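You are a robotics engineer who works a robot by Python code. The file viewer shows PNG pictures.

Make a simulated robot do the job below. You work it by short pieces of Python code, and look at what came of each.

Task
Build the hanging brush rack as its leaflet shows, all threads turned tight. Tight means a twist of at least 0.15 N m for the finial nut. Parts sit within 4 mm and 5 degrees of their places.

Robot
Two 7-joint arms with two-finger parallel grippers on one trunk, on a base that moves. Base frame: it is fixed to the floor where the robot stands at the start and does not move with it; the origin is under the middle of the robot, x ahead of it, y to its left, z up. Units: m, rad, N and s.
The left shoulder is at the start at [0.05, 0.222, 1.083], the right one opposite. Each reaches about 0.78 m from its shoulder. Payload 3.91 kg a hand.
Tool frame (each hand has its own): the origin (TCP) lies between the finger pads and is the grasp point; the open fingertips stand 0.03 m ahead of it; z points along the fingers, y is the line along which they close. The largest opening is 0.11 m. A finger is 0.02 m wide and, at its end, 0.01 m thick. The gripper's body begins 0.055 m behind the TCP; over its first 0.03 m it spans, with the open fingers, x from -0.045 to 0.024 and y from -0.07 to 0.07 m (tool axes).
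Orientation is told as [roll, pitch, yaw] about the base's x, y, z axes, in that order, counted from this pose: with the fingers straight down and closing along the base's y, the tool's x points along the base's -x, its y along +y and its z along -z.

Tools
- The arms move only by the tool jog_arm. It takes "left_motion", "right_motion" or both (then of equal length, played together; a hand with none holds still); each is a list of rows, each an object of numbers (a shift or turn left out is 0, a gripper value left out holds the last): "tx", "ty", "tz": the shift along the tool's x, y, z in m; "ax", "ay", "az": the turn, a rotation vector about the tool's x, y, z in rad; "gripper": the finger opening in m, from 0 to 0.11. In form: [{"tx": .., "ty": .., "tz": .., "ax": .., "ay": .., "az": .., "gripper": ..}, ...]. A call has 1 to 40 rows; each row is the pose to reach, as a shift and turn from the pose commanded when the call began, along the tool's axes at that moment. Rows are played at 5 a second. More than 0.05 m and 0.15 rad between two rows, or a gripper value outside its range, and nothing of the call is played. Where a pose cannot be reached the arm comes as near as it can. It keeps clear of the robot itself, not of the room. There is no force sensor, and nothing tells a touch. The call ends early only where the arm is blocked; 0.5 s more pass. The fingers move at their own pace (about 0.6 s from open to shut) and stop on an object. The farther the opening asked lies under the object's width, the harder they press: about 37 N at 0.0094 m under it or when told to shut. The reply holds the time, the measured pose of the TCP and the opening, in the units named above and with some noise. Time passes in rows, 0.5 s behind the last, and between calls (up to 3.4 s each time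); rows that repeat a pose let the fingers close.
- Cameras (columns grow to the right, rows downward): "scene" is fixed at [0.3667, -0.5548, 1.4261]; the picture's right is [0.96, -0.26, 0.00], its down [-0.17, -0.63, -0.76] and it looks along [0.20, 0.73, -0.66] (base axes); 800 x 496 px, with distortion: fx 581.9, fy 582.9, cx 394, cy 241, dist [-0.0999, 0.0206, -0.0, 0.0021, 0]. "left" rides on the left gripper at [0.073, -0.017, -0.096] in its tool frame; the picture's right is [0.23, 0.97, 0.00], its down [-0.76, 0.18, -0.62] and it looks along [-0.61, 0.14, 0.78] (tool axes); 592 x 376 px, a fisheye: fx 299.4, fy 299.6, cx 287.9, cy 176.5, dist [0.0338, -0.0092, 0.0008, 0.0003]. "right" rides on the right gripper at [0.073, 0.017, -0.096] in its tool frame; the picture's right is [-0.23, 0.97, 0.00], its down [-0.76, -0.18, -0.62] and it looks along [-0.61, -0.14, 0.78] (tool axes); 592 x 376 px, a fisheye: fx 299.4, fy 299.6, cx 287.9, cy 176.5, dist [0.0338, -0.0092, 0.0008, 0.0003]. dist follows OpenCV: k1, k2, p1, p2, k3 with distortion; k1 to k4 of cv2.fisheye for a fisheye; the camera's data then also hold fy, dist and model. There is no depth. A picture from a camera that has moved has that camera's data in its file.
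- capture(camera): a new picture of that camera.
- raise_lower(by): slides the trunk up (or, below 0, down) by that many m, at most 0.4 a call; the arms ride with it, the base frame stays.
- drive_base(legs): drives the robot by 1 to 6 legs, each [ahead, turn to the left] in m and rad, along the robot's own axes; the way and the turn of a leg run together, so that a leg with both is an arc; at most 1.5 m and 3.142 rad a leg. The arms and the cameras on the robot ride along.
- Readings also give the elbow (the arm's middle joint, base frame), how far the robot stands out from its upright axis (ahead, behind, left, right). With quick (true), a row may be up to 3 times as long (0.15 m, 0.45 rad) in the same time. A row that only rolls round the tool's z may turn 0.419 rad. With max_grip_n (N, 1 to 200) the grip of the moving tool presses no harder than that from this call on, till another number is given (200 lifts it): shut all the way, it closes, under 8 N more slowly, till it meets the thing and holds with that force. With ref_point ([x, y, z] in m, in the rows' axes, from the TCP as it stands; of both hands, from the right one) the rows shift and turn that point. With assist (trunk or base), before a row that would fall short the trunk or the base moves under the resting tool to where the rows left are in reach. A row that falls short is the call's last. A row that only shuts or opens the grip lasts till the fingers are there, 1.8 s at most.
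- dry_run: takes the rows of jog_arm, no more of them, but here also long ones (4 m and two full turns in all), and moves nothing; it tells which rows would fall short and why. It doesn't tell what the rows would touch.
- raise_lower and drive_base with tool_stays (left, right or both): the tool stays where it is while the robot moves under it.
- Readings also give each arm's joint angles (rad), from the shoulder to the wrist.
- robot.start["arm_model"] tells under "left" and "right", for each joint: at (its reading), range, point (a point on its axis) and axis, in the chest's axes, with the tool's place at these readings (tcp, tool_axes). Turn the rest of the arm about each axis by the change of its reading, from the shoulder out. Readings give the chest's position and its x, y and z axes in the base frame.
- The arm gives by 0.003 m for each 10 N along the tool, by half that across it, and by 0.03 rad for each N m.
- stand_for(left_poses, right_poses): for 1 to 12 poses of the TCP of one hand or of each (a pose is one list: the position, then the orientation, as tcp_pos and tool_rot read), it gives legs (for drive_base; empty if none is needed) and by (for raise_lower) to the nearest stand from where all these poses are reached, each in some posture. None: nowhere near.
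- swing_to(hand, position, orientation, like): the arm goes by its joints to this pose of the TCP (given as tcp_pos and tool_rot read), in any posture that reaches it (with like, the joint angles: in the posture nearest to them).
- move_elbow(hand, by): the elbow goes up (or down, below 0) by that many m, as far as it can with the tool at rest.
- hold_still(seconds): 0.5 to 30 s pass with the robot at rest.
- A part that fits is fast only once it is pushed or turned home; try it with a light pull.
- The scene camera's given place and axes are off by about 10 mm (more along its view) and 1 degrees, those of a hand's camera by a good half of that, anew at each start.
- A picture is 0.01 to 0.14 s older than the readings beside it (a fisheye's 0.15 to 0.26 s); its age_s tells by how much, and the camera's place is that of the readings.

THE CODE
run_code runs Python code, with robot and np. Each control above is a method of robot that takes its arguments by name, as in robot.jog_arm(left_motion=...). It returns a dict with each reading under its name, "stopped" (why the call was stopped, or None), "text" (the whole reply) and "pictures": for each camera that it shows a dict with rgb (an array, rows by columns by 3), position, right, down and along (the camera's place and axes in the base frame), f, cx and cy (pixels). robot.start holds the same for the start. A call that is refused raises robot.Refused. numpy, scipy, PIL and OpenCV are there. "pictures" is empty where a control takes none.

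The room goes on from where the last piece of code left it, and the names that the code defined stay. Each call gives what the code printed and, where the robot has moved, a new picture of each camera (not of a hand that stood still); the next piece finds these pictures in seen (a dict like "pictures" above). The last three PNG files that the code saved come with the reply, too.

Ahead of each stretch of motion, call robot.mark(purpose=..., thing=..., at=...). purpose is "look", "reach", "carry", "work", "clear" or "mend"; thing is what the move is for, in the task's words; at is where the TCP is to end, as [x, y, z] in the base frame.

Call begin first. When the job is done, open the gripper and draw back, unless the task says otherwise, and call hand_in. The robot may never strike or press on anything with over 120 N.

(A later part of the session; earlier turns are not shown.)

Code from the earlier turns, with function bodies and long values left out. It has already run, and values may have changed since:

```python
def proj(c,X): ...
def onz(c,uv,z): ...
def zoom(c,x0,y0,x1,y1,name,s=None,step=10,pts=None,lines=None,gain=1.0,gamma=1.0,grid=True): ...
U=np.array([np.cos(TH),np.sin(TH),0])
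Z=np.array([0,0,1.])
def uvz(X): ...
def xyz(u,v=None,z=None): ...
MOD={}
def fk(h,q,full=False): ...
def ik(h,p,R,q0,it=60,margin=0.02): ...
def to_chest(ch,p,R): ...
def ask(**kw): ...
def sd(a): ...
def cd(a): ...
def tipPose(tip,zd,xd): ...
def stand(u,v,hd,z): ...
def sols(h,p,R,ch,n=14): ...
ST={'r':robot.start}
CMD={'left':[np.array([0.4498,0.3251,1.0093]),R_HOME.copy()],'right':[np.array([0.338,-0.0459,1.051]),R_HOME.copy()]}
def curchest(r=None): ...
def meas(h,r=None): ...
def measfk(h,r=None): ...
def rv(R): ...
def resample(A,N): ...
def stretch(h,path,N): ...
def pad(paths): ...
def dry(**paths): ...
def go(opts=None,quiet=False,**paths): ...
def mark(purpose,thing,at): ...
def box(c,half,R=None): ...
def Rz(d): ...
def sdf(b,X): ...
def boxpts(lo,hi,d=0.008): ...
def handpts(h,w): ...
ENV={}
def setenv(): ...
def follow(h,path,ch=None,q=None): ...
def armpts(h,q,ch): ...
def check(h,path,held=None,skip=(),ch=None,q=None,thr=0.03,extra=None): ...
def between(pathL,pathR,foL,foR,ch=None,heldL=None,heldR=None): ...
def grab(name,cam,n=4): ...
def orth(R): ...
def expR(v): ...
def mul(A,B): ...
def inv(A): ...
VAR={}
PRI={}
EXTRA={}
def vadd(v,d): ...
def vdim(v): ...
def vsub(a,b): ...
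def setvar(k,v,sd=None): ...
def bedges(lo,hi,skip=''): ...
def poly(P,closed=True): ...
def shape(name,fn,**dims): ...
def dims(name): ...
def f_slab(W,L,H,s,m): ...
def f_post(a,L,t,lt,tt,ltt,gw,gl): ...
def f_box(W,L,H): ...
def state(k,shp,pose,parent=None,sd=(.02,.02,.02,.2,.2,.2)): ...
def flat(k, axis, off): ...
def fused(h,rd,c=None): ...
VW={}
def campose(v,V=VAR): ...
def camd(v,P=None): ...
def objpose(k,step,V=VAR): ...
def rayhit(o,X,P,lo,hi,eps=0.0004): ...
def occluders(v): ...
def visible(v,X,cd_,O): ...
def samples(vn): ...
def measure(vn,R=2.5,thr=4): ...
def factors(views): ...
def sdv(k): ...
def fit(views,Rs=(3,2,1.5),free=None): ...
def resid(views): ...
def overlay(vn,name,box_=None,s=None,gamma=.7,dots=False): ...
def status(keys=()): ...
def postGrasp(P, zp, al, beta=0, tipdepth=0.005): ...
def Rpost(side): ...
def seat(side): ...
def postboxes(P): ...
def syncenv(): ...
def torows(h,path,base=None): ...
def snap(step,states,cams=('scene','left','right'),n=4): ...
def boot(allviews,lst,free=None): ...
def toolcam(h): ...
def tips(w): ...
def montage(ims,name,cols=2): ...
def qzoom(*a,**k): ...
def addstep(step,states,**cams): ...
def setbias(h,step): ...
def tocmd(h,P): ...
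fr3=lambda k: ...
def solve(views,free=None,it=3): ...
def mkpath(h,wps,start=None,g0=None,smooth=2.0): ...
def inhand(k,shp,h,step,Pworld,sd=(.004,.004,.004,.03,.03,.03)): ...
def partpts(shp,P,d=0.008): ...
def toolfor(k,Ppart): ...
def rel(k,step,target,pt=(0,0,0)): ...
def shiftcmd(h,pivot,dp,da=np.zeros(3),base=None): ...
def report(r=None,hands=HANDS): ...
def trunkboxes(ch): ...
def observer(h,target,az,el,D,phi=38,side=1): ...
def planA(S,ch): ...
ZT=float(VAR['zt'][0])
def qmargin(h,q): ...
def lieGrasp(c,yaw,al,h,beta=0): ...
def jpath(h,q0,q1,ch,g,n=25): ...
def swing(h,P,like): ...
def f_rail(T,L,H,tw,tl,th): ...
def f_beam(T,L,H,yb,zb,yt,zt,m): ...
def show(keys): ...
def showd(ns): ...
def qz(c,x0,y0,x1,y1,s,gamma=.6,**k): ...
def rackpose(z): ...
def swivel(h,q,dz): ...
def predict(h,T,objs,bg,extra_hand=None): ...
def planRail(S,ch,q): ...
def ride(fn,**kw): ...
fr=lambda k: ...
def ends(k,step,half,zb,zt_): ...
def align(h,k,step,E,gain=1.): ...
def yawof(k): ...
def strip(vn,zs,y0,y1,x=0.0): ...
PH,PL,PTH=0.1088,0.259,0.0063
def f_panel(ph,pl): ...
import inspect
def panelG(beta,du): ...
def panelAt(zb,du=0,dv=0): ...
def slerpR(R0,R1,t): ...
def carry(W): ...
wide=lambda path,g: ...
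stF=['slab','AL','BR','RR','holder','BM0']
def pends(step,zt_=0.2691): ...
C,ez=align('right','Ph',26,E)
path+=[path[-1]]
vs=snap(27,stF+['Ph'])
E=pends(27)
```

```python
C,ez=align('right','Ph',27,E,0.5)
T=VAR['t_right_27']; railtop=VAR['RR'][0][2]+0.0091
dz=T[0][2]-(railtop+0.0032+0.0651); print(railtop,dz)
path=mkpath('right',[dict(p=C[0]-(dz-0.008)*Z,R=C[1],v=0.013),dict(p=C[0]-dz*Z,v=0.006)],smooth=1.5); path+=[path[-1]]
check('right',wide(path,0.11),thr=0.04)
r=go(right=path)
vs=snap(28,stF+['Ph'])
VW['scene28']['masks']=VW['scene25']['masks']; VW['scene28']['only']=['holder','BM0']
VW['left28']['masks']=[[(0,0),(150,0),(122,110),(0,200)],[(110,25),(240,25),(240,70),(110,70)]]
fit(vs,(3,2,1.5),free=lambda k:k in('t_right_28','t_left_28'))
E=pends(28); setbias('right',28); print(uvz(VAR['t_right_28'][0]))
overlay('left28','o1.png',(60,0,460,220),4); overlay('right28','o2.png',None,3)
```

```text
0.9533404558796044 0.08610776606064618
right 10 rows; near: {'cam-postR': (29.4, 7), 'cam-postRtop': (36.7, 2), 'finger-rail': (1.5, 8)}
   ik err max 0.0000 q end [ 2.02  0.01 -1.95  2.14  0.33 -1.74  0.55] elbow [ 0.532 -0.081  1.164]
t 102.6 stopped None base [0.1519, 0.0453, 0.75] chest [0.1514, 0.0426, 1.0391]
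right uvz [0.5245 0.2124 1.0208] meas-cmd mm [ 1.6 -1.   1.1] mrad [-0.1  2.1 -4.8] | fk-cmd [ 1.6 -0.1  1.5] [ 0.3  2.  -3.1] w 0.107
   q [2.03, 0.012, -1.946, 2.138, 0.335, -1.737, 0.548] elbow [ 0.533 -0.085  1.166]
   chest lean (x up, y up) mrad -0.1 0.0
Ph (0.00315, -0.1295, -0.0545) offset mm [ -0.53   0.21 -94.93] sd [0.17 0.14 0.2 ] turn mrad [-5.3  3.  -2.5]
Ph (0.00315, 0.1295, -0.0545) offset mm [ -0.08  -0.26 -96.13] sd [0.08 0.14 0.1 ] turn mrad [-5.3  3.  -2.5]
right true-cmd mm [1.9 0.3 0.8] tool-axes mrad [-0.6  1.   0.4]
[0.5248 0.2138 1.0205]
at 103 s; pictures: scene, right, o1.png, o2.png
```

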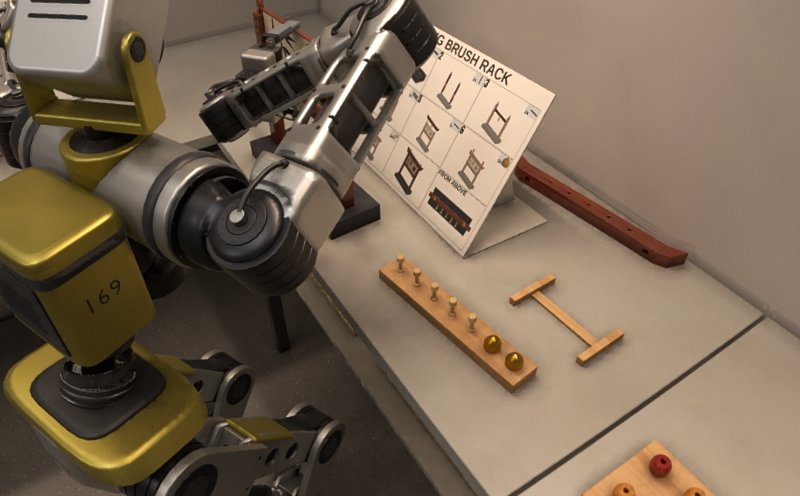

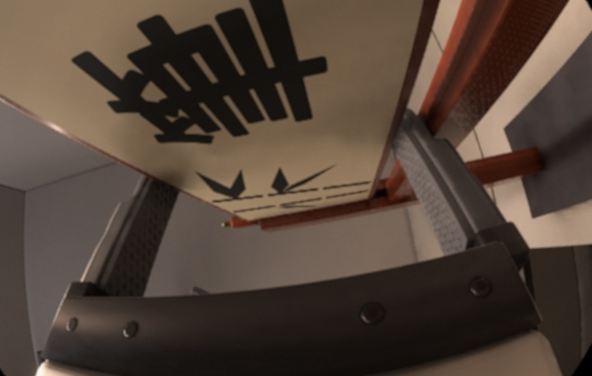

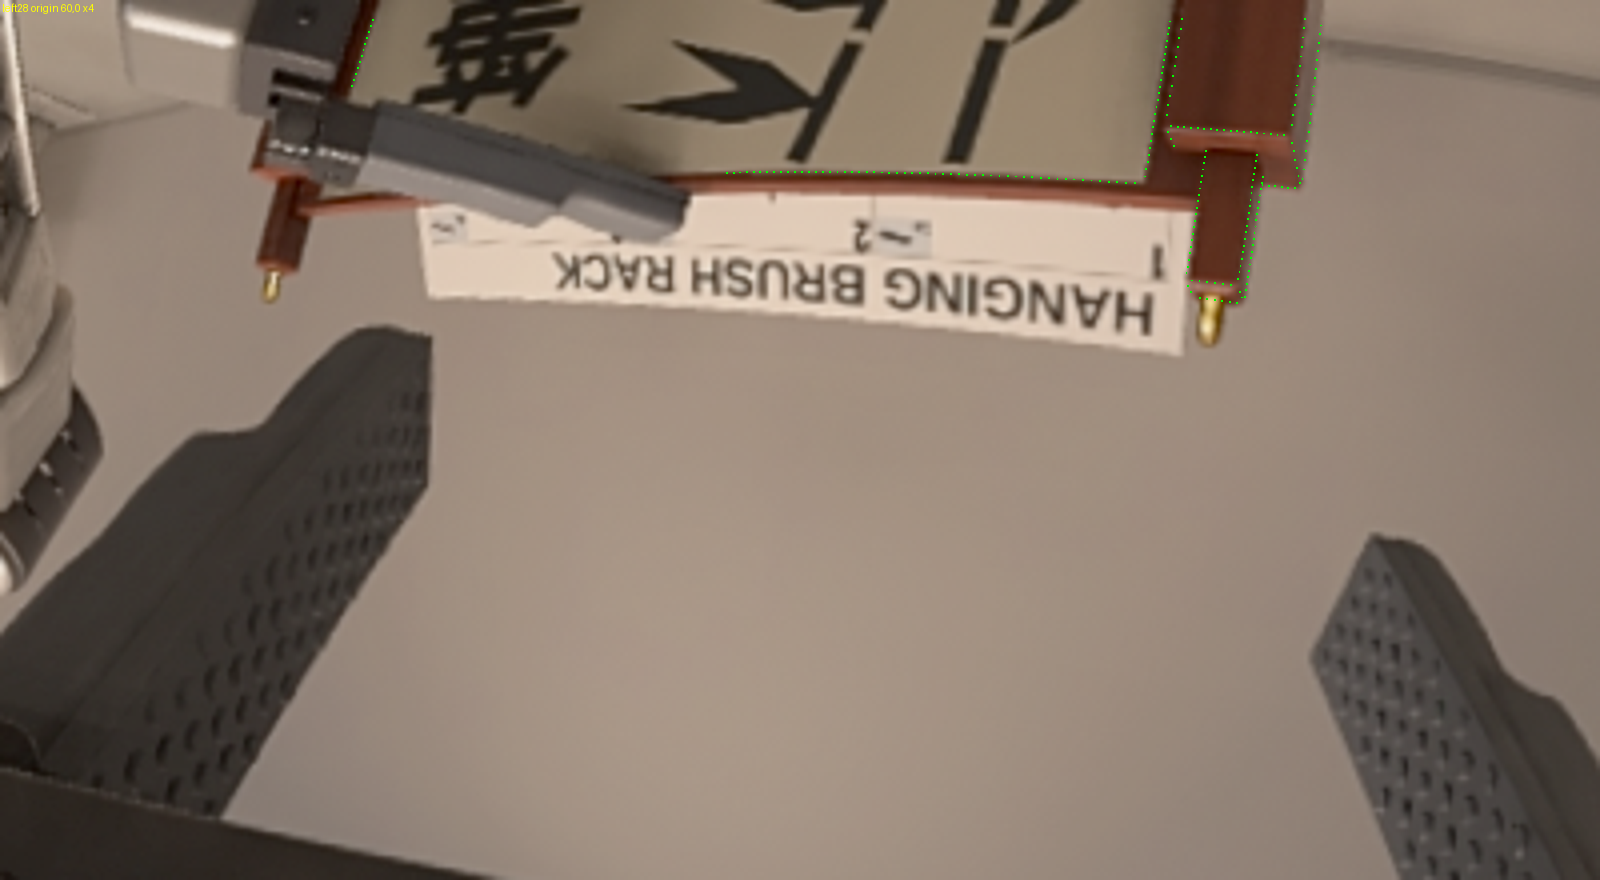

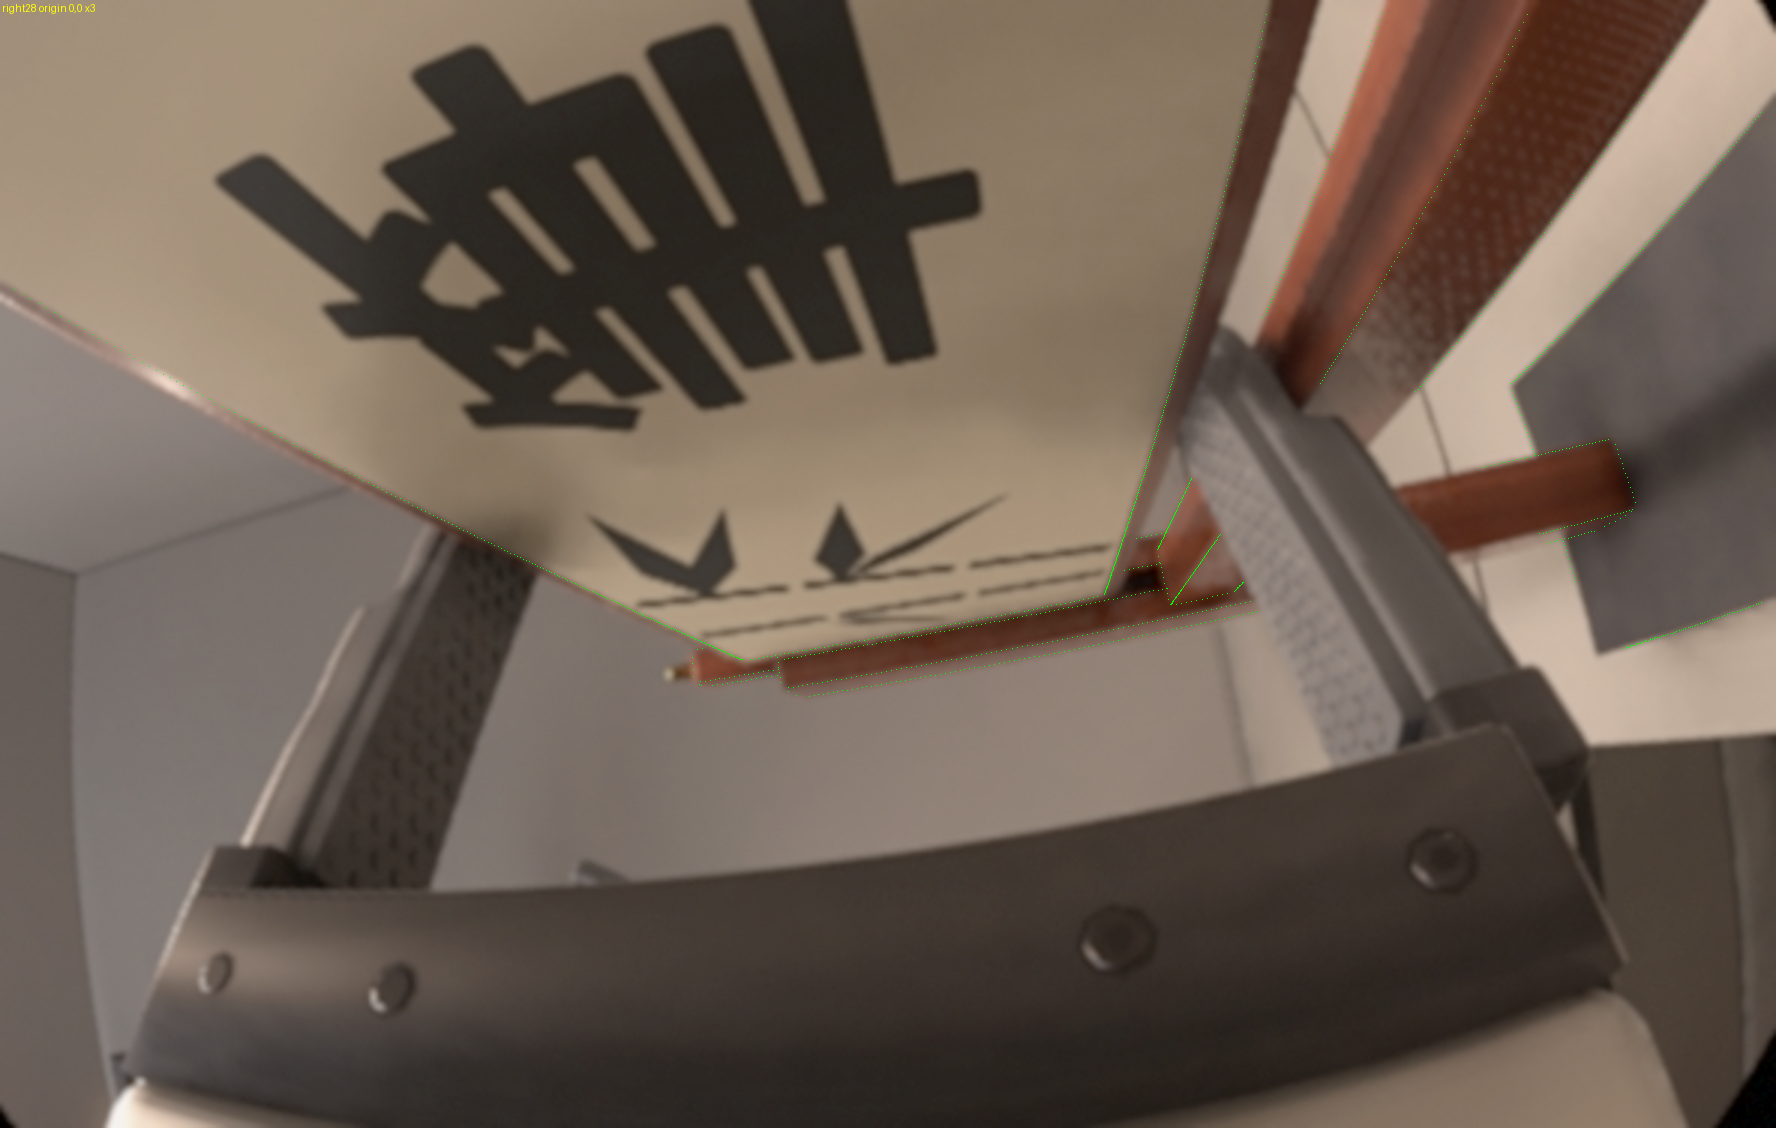

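```python
p,R=CMD['right']; zt=R[:,2]
path=[(p,R,0.11)]*2+mkpath('right',[dict(p=p-0.022*zt,v=0.006),dict(p=p-0.045*zt,v=0.015)],g0=0.11,smooth=1.0); path+=[path[-1]]
check('right',path,thr=0.04)
mark('clear','panel',path[-1][0])
r=go(right=path)
state('PP','panel',panelAt(railtop),sd=(.001,.001,.01,.01,.01,.005))
stG=stF+['PP']
vs=snap(29,stG)
VW['scene29']['masks']=VW['scene25']['masks']; VW['scene29']['only']=['holder','BM0']
VW['left29']['masks']=[[(0,0),(150,0),(122,110),(0,200)],[(110,15),(215,15),(215,70),(110,70)]]
fit(vs,(4,3,2,1.5),free=lambda k:k in('t_right_29','t_left_29','PP'))
rel('PP',29,panelAt(railtop)); setbias('right',29)
overlay('left29','o1.png',(60,0,460,220),4); overlay('right29','o2.png',None,3)
```

```text
right 10 rows; near: {'finger-rail': (1.5, 0), 'cam-postR': (29.4, 0)}
   ik err max 0.0000 q end [ 2.05 -0.03 -1.91  2.27  0.4  -1.89  0.6 ] elbow [ 0.523 -0.071  1.17 ]
t 105.0 stopped None base [0.1519, 0.0453, 0.75] chest [0.1514, 0.0426, 1.0391]
right uvz [0.4889 0.1877 1.0197] meas-cmd mm [ 3.1 -0.3  0. ] mrad [-0.1  2.1 -4.8] | fk-cmd [1.9 0.6 1. ] [ 1.   1.7 -3. ] w 0.1101
   q [2.025, -0.021, -1.895, 2.264, 0.375, -1.899, 0.569] elbow [ 0.525 -0.074  1.164]
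   chest lean (x up, y up) mrad 0.0 0.0
PP (0, 0, 0) offset mm [ 0.77 -0.38  0.57] sd [0.21 0.22 0.18] turn mrad [ 1.3 -9.3  0.2]
right true-cmd mm [ 2.3 -0.6  0.2] tool-axes mrad [-0.4  4.   5.2]
at 105 s; pictures: scene, right, o1.png, o2.png
```

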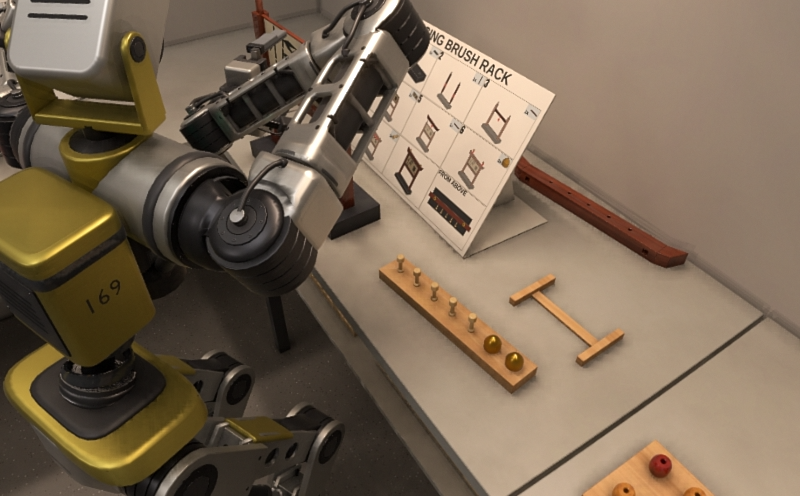

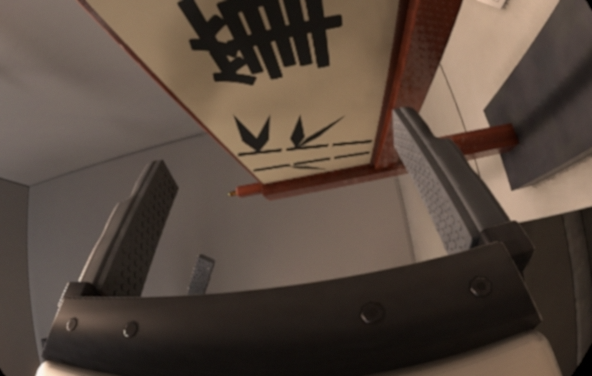

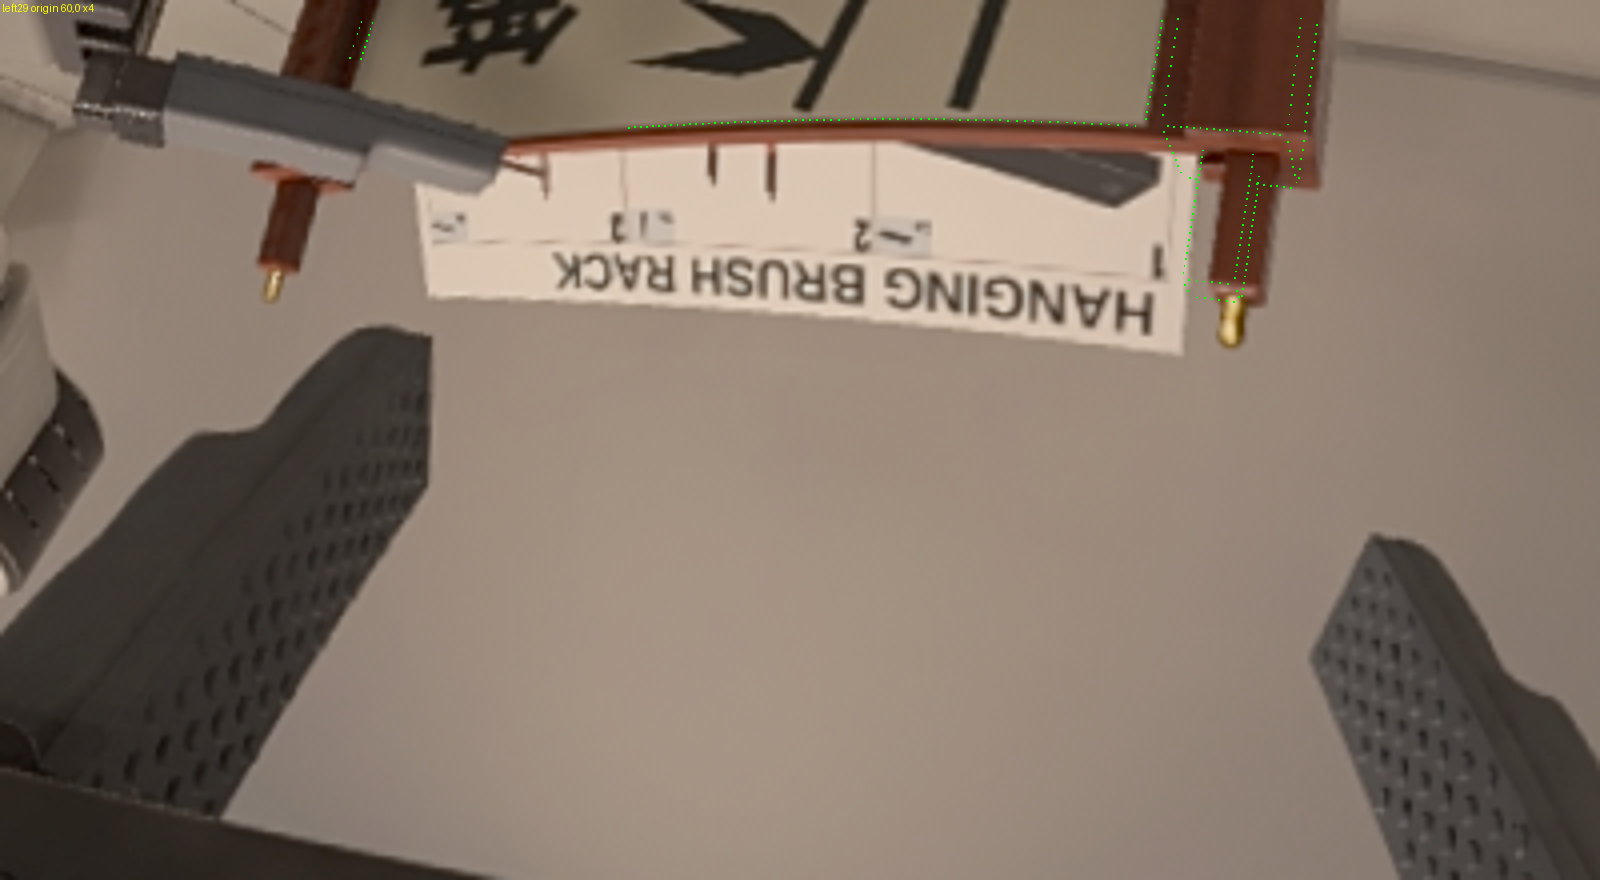

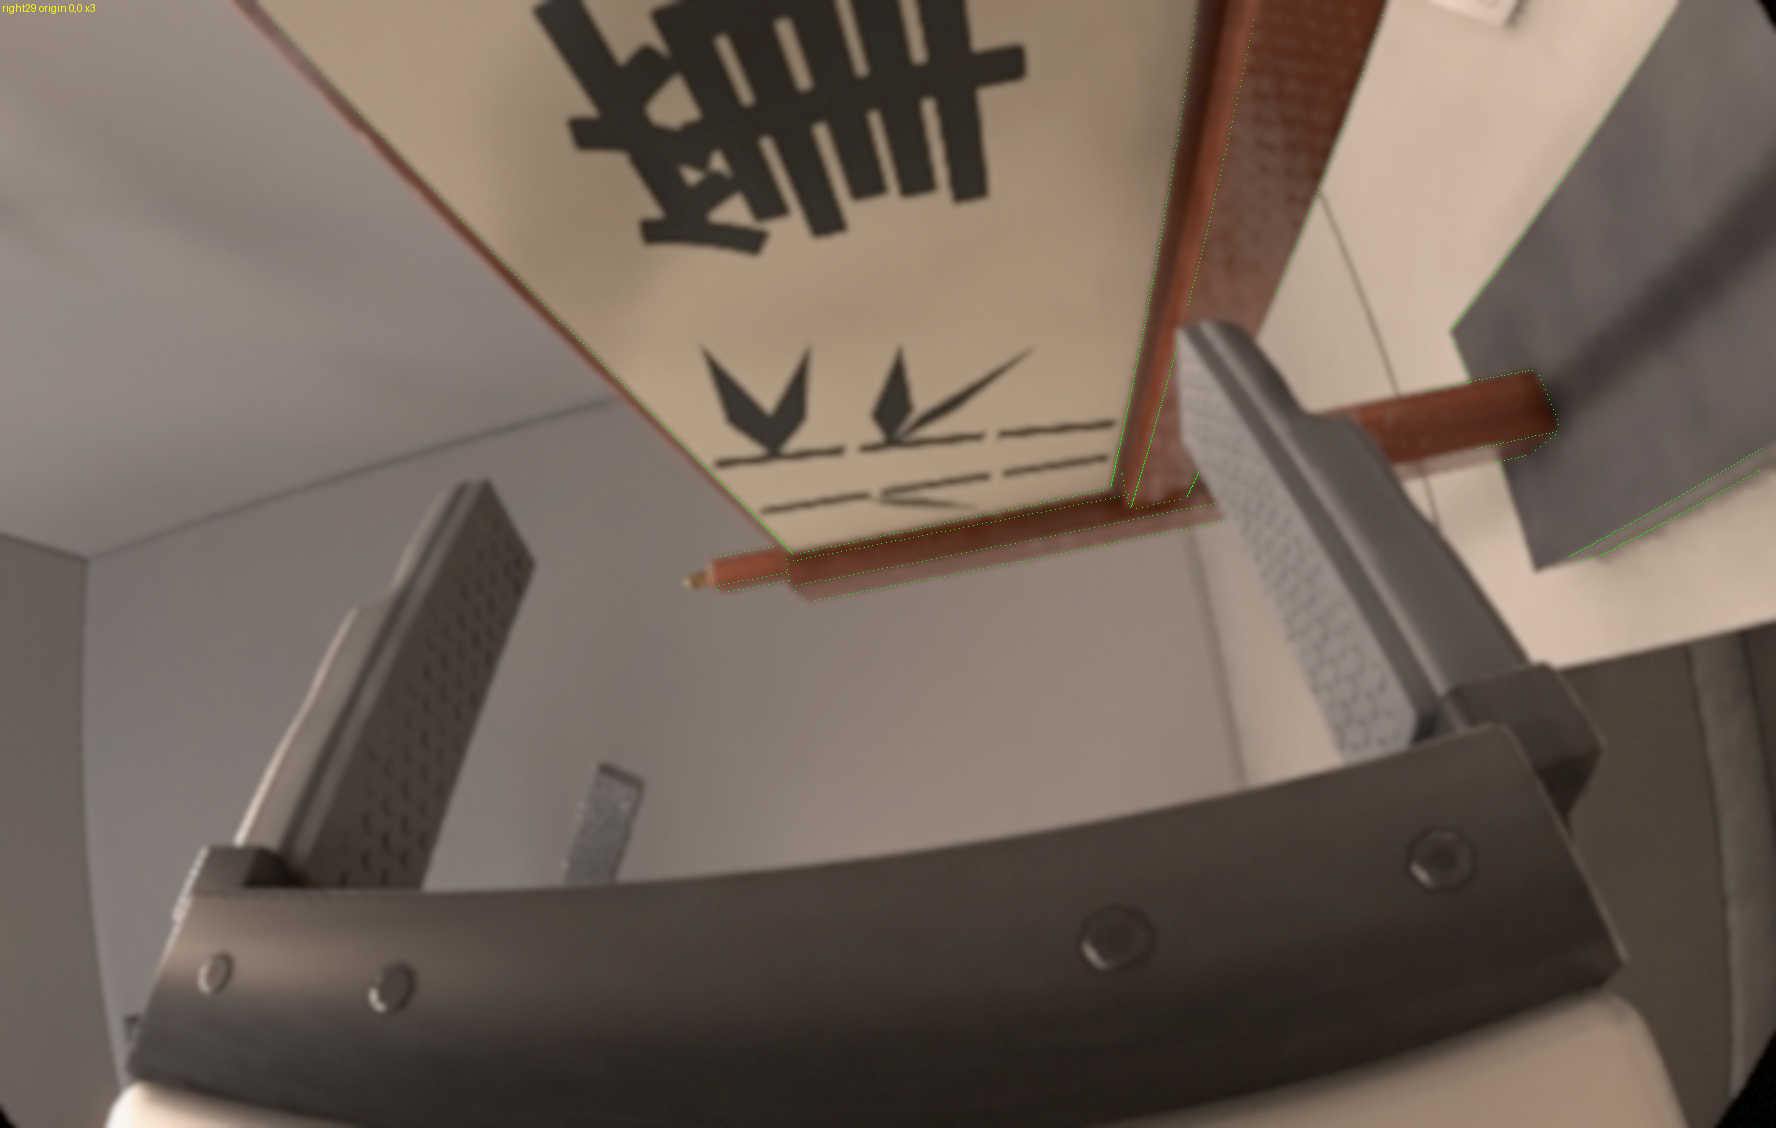

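```python
print({k:v[0] for k,v in EXTRA.items()})
for k in ['AL','BR']: print(k,PRI[k][1],uvz(PRI[k][0][0]))
def newpost(k,old,tilt=(0,0)):
    P=VAR[old]; state(k,'post',(P[0].copy(),expR(xyz(tilt[0],tilt[1],0))@P[1]),sd=(.0003,.0003,.0003,.012,.012,.01))
newpost('AL2','AL',(-0.010,0)); newpost('BR2','BR')
stG=['slab','AL2','BR2','RR','holder','BM0','PP']
for v in vs: VW[v]['states']=list(stG)
VW['left29']['masks']=[[(0,0),(128,0),(128,38),(0,60)],[(70,8),(190,33),(190,50),(160,50),(130,38),(70,35)]]
VAR['t_left_29']=VAR['t_left_26']; VAR['t_right_29']=PRI['t_right_29'][0]
fit(vs,(4,3,2,1.5),free=lambda k:k in('t_right_29','PP','AL2','BR2'))
def posts(kl='AL2',kr='BR2'):
    o=[]
    for k,s in((kr,'R'),(kl,'L')):
        P=VAR[k]; S_=seat(s); tp=P[0]+P[1]@np.array([0,0,0.2971]); o.append(tp)
        print(k,'foot off',(uvz(P[0]-S_[0])*1e3).round(1),'tenon top off',(uvz(tp-S_[0]-0.2971*Z)*1e3).round(1),'tilt',(uvz(rv(P[1]@S_[1].T))*1e3).round(1),sdv(k))
    print('top spacing',np.linalg.norm(o[1]-o[0])*1e3); return o
posts('AL','BR'); posts()
rel('PP',29,panelAt(railtop)); setbias('right',29)
overlay('left29','o1.png',(60,0,460,120),4)
```

```text
{'flat_slab': ['slab', 'd_slab', 'zt'], 'flat_A0': ['A0', 'd_post', 'zt'], 'flat_B0': ['B0', 'd_post', 'zt'], 'flat_holder': ['holder', 'd_holder', 'zt'], 'ft_left': ['m_left', 'fing'], 'ft_right': ['m_right', 'fing'], 'flat_B1': ['B1', 'd_post', 'zt'], 'flat_B2': ['B2', 'd_post', 'zt'], 'flat_RL0': ['RL0', 'd_rail', 'zt'], 'flat_BM0': ['BM0', 'd_beam', 'zt']}
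AL [0.0003 0.0003 0.0003 0.004  0.003  0.01  ] [0.5443 0.3576 0.7934]
BR [0.0003 0.0003 0.0003 0.004  0.003  0.01  ] [0.5435 0.088  0.7934]
BR foot off [0.1 0.  0.2] tenon top off [ 0.3 -0.2  0.2] tilt [ 1.   0.2 -6.6] None
AL foot off [ 0. -0.  0.] tenon top off [0.5 0.3 0. ] tilt [-1.   1.2  0.8] None
top spacing 270.0660145368411
BR2 foot off [0.2 0.1 0.1] tenon top off [ 0.3 -0.8  0.1] tilt [ 3.2  0.2 -6.4] [0.3  0.29 0.27 3.46 4.68 9.39]
AL2 foot off [0.  0.1 0.2] tenon top off [0.2 4.4 0.2] tilt [-14.5   0.2  -1.5] [0.18 0.28 0.13 1.06 1.18 5.46]
top spacing 274.8274891567677
PP (0, 0, 0) offset mm [ 0.06 -0.95  0.85] sd [0.21 0.17 0.15] turn mrad [ 0.4 -6.5  2.6]
right true-cmd mm [ 1.8 -0.   0.2] tool-axes mrad [1.3 2.4 2.1]
at 105 s; pictures: o1.png
```

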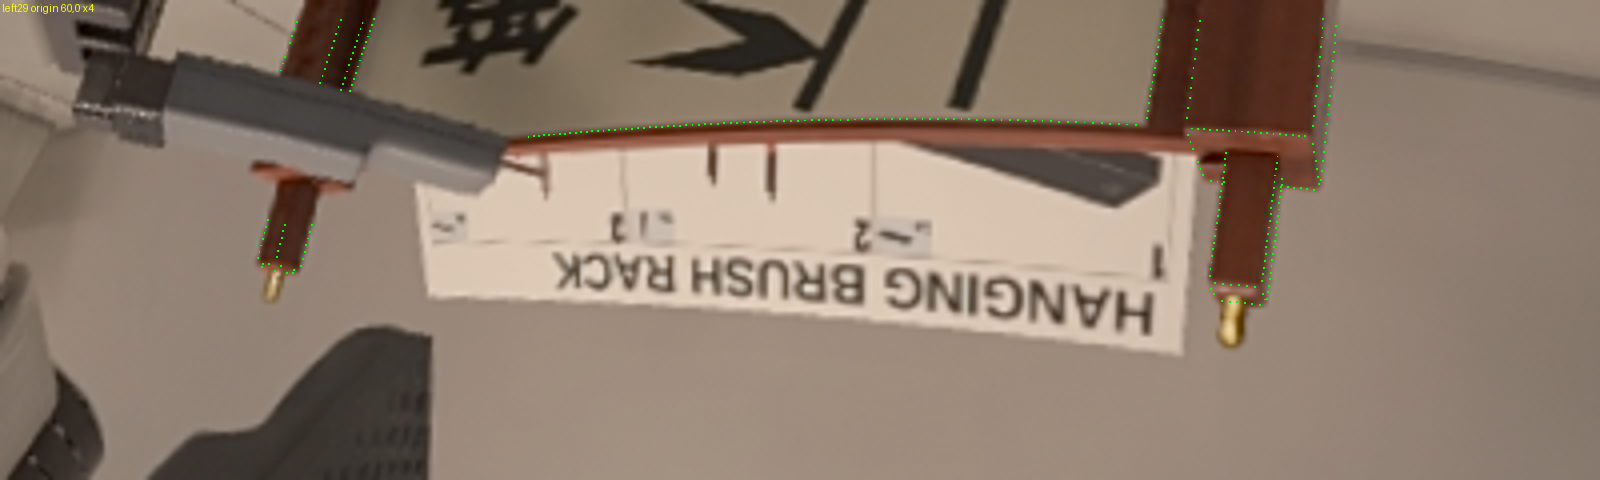

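```python
print(ST['r']['text'][-1500:])
print({k:(uvz(ENV[k]['c']).round(3),ENV[k]['h']) for k in ['wall','table','beam']}, uvz(ENV['wall']['R'][:,0]))
B=VAR['BM0']; print([uvz(B[1][:,i]) for i in range(3)])
```

```text
clock: 105.0
left_tcp_pos: [0.2815, 0.4857, 1.1663]
left_tool_rot: [0.0, -0.974, -0.17]
left_width: 0.1102
left_joint angles: [1.536, 1.18, -0.607, 1.908, 1.976, -1.464, -0.003]
left_elbow: [-0.0585, 0.5236, 1.0523]
right_tcp_pos: [0.3925, 0.3467, 1.0197]
right_tool_rot: [-1.57, -0.003, 2.524]
right_width: 0.1101
right_joint angles: [2.025, -0.021, -1.895, 2.264, 0.375, -1.899, 0.569]
right_elbow: [0.518, 0.1138, 1.1644]
right joints allow a turn about the tool's z of: [4.014, -2.269]
trunk travel left (down, up): [-0.28, 0.202]
robot x, y, heading: [0.1519, 0.0453, 0.75]
stands out: [0.466, 0.293, 0.564, 0.293]
chest position: [0.1514, 0.0426, 1.0391]
chest axes: [[0.734, 0.6792, 0.0], [-0.6792, 0.734, 0.0], [0.0, 0.0, 1.0]]
{'wall': (array([1.073, 0.   , 1.2  ]), array([0.1, 1.5, 1.2])), 'table': (array([ 0.7 , -0.  ,  0.74]), array([0.27, 1.2 , 0.02])), 'beam': (array([ 0.913, -0.156,  0.773]), array([0.016, 0.185, 0.013]))} [ 0.9986 -0.0523  0.    ]
[array([ 0.    ,  0.0001, -1.    ]), array([-0.0502,  0.9987,  0.0001]), array([0.9987, 0.0502, 0.    ])]
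at 105 s; pictures: none, as the robot has not moved
```

```python
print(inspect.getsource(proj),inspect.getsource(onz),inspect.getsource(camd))
c=camd('scene29')
L=[proj(c,np.array([xyz(u,v,ZT) for v in np.linspace(-0.05,-0.7,30)])) for u in(0.94,0.96,0.98,1.0)]
zoom(VW['scene29']['c'],500,130,800,360,'z1.png',s=6,step=20,lines=L,grid=False)
zoom(VW['scene29']['c'],500,130,800,360,'z2.png',s=6,step=20)
```

```text
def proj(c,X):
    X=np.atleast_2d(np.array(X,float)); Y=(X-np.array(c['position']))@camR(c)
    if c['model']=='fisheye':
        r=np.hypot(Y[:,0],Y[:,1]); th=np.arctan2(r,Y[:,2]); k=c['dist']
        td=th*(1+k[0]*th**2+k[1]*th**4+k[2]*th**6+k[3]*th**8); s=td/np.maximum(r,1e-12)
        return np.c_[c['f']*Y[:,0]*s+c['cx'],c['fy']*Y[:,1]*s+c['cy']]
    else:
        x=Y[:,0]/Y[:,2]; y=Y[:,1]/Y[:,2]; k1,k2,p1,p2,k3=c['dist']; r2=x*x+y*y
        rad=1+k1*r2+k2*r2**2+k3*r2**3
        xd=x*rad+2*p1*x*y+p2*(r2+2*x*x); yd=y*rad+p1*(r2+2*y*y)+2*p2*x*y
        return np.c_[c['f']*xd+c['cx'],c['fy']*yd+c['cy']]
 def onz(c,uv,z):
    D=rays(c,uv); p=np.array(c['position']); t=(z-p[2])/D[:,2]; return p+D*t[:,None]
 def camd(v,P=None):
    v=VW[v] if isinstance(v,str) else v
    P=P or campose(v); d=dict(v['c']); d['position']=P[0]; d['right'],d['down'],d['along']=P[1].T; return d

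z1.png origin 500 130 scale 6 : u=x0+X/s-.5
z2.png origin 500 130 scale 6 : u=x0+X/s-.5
at 105 s; pictures: z1.png, z2.png
```

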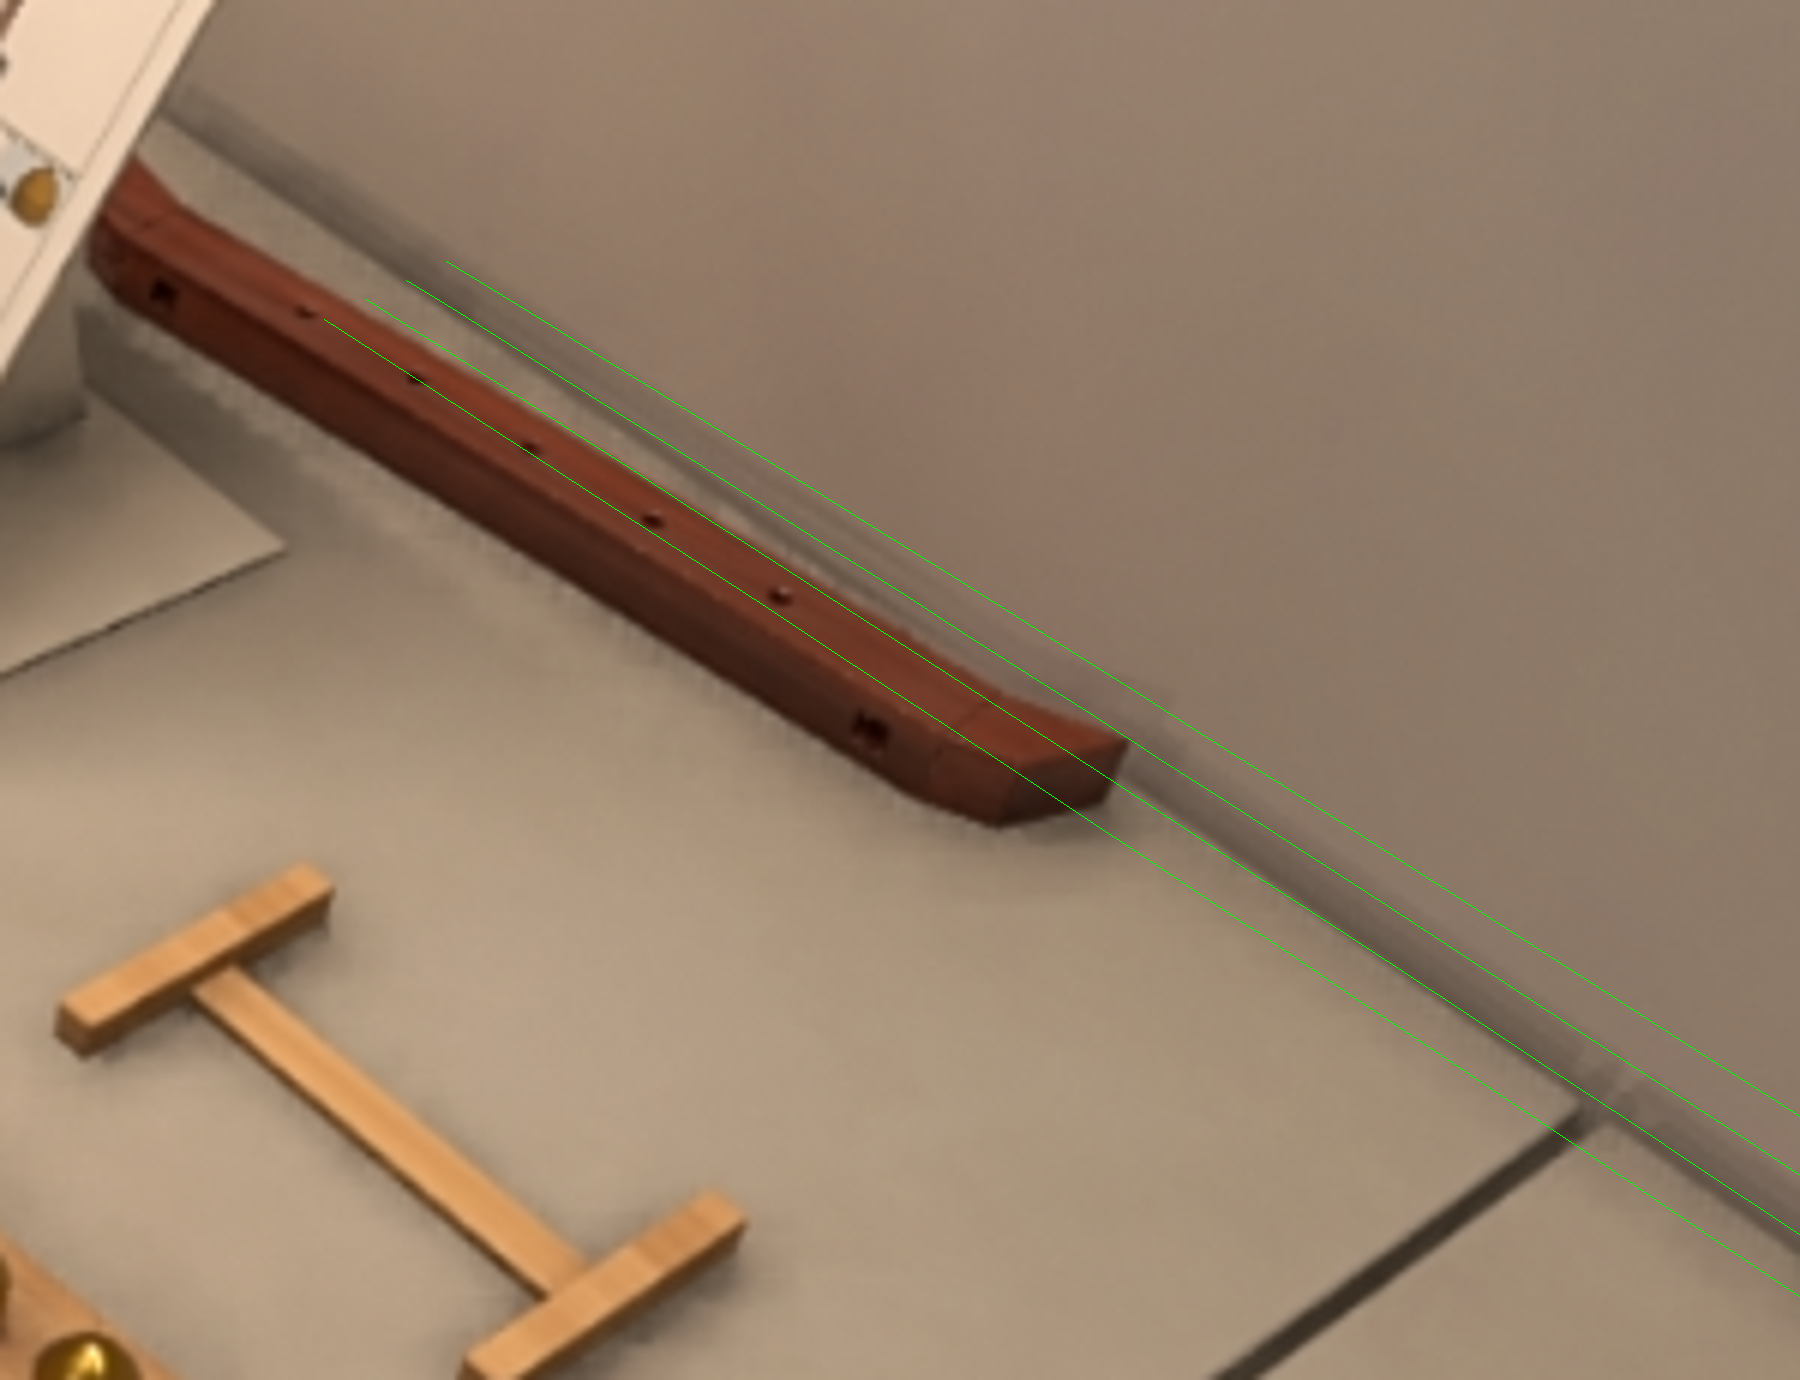

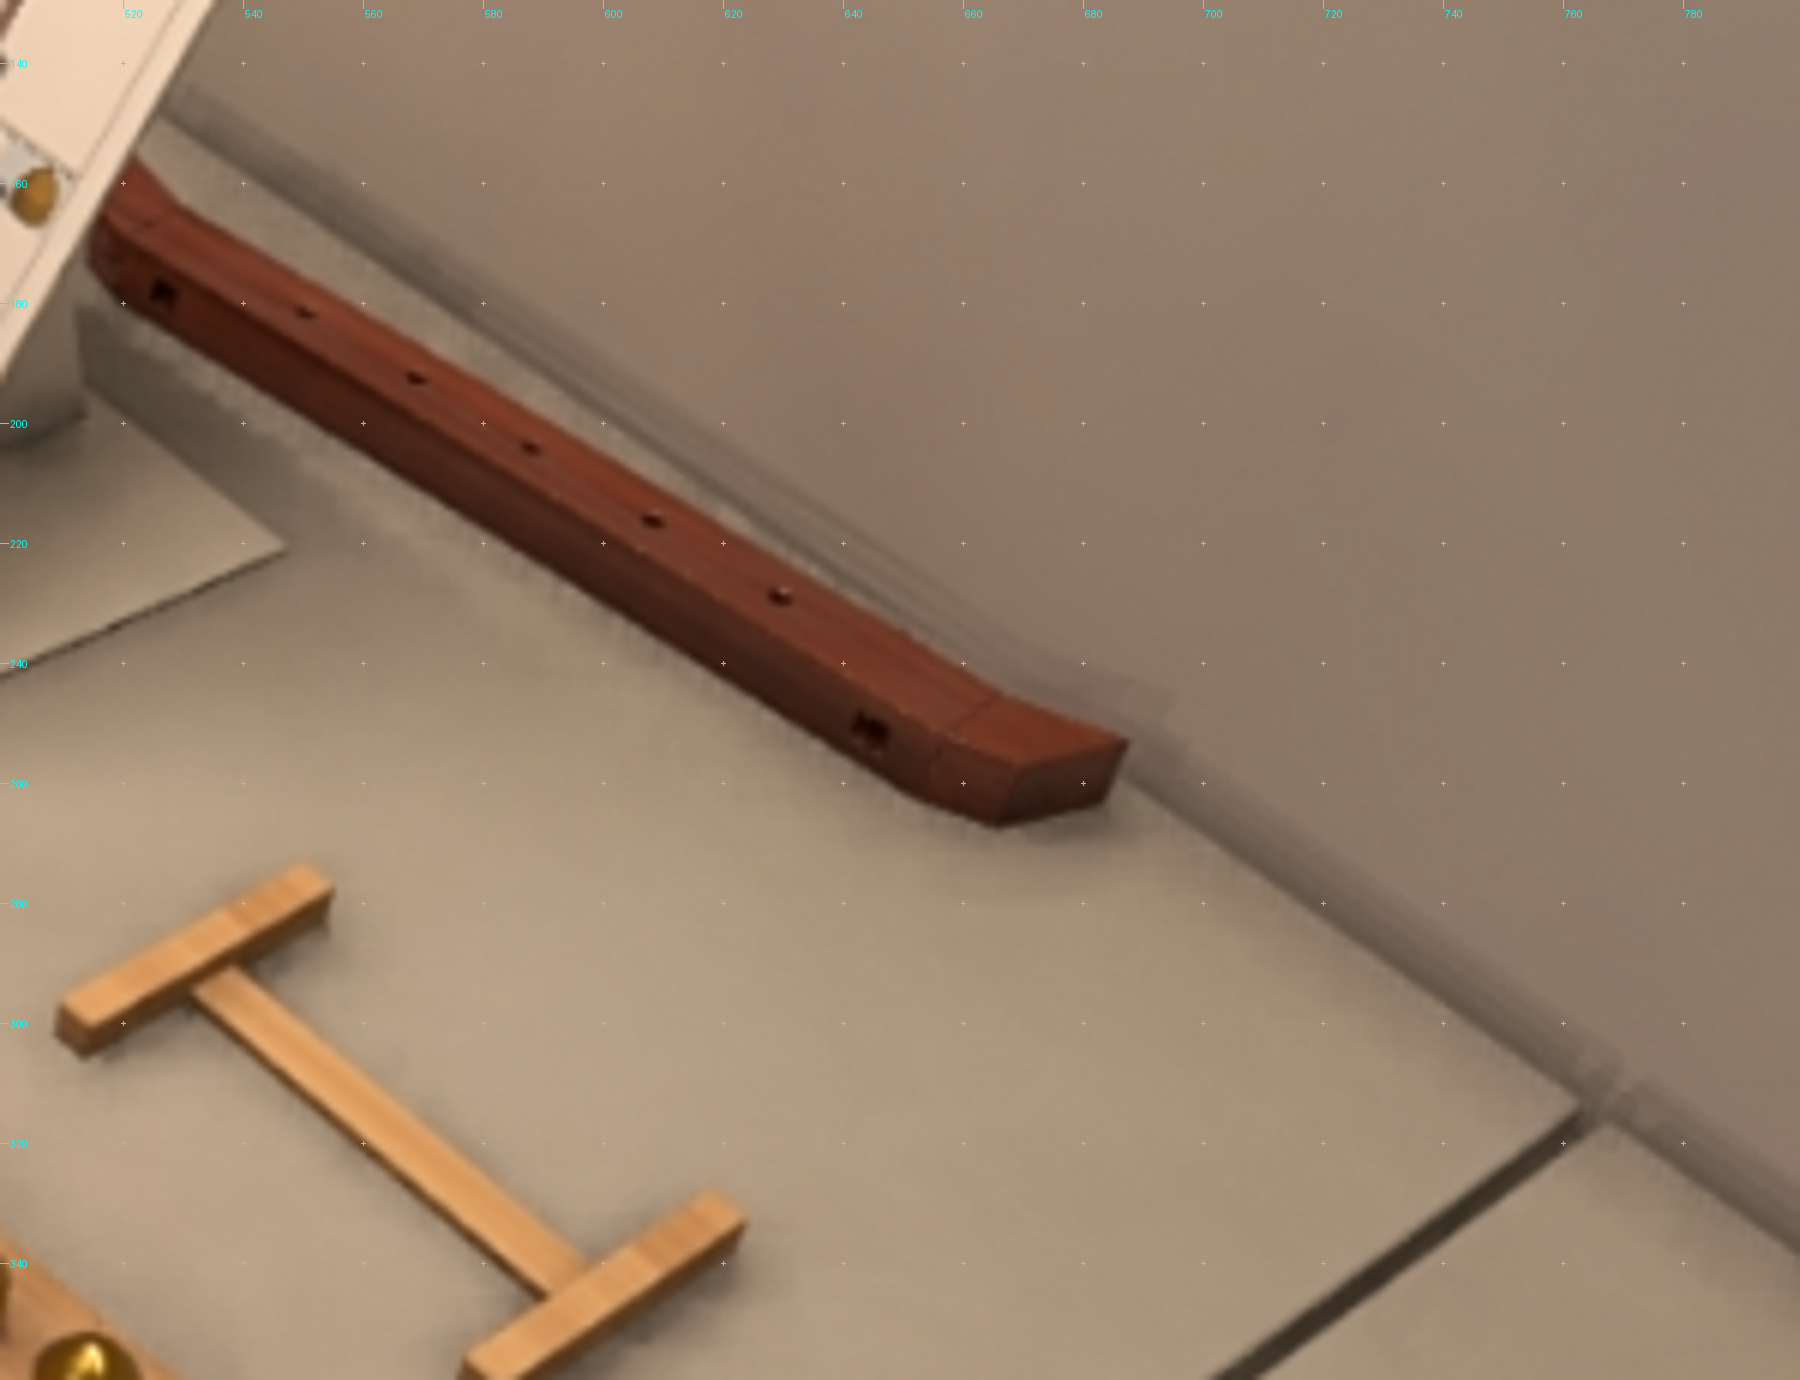

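```python
ENV['panelI']=box(VAR['PP'][0]+PTH/2*U,(PTH/2,PL/2,0.0545),VAR['slab'][1])
db=dims('beam'); BT,BH=0.025,0.030
def beamTool(al,depth,du=0.):
    """tool pose in the beam frame: leading fingertip corner `depth` behind the front face"""
    z=np.array([cd(al),sd(al),0]); x=np.array([sd(al),-cd(al),0]); R=np.array([x,np.cross(z,x),z]).T
    tipc=np.array([-BT/2+depth,0,du])-0.01*x
    # middle of the contact patch at y=0
    X=np.array([tipc+a*x+b*z for a in np.linspace(-.01,.01,41) for b in np.linspace(-.03,0,61)]); m=X[X[:,0]>-BT/2].mean(0); tipc[1]-=m[1]
    return tipc-0.03*z,R
def beamAt(gap): return rackpose(0.2691+BH/2+gap)
def clear(h,q,ch,skip=()):
    X,rad=armpts(h,q,ch); return min((float((sdf(b,X)-rad).min()),n) for n,b in ENV.items() if n not in skip)
def margin(h,q): return float(np.minimum(q-MOD[h]['rng'][:,0],MOD[h]['rng'][:,1]-q).min())
def family(h,P,ch,q0,n=25):
    pc,Rc=to_chest(ch,*P); q,e=ik(h,pc,Rc,q0,it=150,margin=0)
    if e>1e-3: return []
    out=[q]
    for sg in(1,-1):
        qq=q.copy(); nprev=None
        for i in range(n):
            p_,R_,pts,axs=fk(h,qq,True); J=np.r_[np.cross(axs,p_-pts).T,axs.T]; nn=np.linalg.svd(J)[2][-1]
            if nprev is None: nn=nn*sg*np.sign(nn[2])
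            elif nn@nprev<0: nn=-nn
            nprev=nn; q2,e=ik(h,pc,Rc,qq+0.12*nn,margin=0)
            if e>1e-3 or np.linalg.norm(q2-qq)<0.03: break
            qq=q2; out.append(qq)
    return out
qfit=np.array([2.2,.13,-1.7,2.1,.55,-1.6,.35]); qpick=np.array([2.0,1.5,-2.0,0.7,2.2,-1.6,-1.5])
print('pick: du=-0.028')
for (bu,bv) in[(0.156,-0.015),(0.18,-0.003)]:
  for hd in(22.5,28,33,38,43):
    s=''
    for al in(15,25,35,45):
        best=(-1,)
        for z in(0.98,1.04,1.10):
            ch=stand(bu,bv,hd,z); P=mul(VAR['BM0'],beamTool(al,.0075,-0.028))
            for q in family('right',P,ch,qpick):
                if clear('right',q,ch)[0]>0.02 and q[5]<0: best=max(best,(round(margin('right',q),2),z,round(q[3],2)))
        bf=(-1,)
        for z in(0.98,1.04,1.10):
            ch=stand(bu,bv,hd,z); P=mul(beamAt(0),beamTool(al,.0075))
            for q in family('right',P,ch,qfit):
                if clear('right',q,ch)[0]>0.02: bf=max(bf,(round(margin('right',q),2),z))
        s+=f' | a{al} pick {tuple(map(float,best))} fit {tuple(map(float,bf))}'
    print(bu,hd,s)
```

```text
pick: du=-0.028
0.156 22.5  | a15 pick (-1.0,) fit (0.23, 0.98) | a25 pick (-1.0,) fit (0.35, 0.98) | a35 pick (-1.0,) fit (0.42, 0.98) | a45 pick (-1.0,) fit (0.33, 0.98)
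0.156 28  | a15 pick (0.31, 0.98, 0.34) fit (0.27, 0.98) | a25 pick (0.1, 0.98, 0.14) fit (0.38, 0.98) | a35 pick (-1.0,) fit (0.35, 0.98) | a45 pick (-1.0,) fit (0.26, 0.98)
0.156 33  | a15 pick (0.56, 1.04, 0.59) fit (0.3, 0.98) | a25 pick (0.51, 0.98, 0.54) fit (0.33, 0.98) | a35 pick (0.38, 0.98, 0.41) fit (0.29, 0.98) | a45 pick (-1.0,) fit (0.2, 0.98)
0.156 38  | a15 pick (0.66, 1.04, 0.75) fit (0.26, 0.98) | a25 pick (0.63, 1.04, 0.66) fit (0.32, 0.98) | a35 pick (0.52, 0.98, 0.6) fit (0.23, 0.98) | a45 pick (-1.0,) fit (0.14, 0.98)
0.156 43  | a15 pick (0.73, 1.1, 0.76) fit (0.26, 1.04) | a25 pick (0.67, 1.04, 0.77) fit (0.29, 0.98) | a35 pick (0.59, 1.04, 0.65) fit (0.17, 0.98) | a45 pick (-1.0,) fit (0.08, 0.98)
0.18 22.5  | a15 pick (0.47, 0.98, 0.51) fit (0.22, 0.98) | a25 pick (0.39, 0.98, 0.43) fit (0.33, 0.98) | a35 pick (0.18, 0.98, 0.21) fit (0.35, 0.98) | a45 pick (-1.0,) fit (0.26, 0.98)
0.18 28  | a15 pick (0.67, 1.04, 0.72) fit (0.25, 0.98) | a25 pick (0.61, 1.04, 0.64) fit (0.33, 0.98) | a35 pick (0.53, 0.98, 0.59) fit (0.3, 0.98) | a45 pick (-1.0,) fit (0.2, 0.98)
0.18 33  | a15 pick (0.74, 1.1, 0.77) fit (0.26, 0.98) | a25 pick (0.68, 1.04, 0.79) fit (0.28, 0.98) | a35 pick (0.62, 1.04, 0.68) fit (0.24, 0.98) | a45 pick (-1.0,) fit (0.15, 0.98)
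0.18 38  | a15 pick (0.8, 1.1, 0.89) fit (0.23, 0.98) | a25 pick (0.75, 1.1, 0.8) fit (0.26, 0.98) | a35 pick (0.64, 1.04, 0.79) fit (0.19, 0.98) | a45 pick (-1.0,) fit (0.09, 0.98)
0.18 43  | a15 pick (0.81, 1.1, 0.97) fit (0.22, 1.04) | a25 pick (0.77, 1.1, 0.88) fit (0.23, 0.98) | a35 pick (0.68, 1.1, 0.75) fit (0.13, 0.98) | a45 pick (-1.0,) fit (0.03, 0.98)
at 105 s; pictures: none, as the robot has not moved
```

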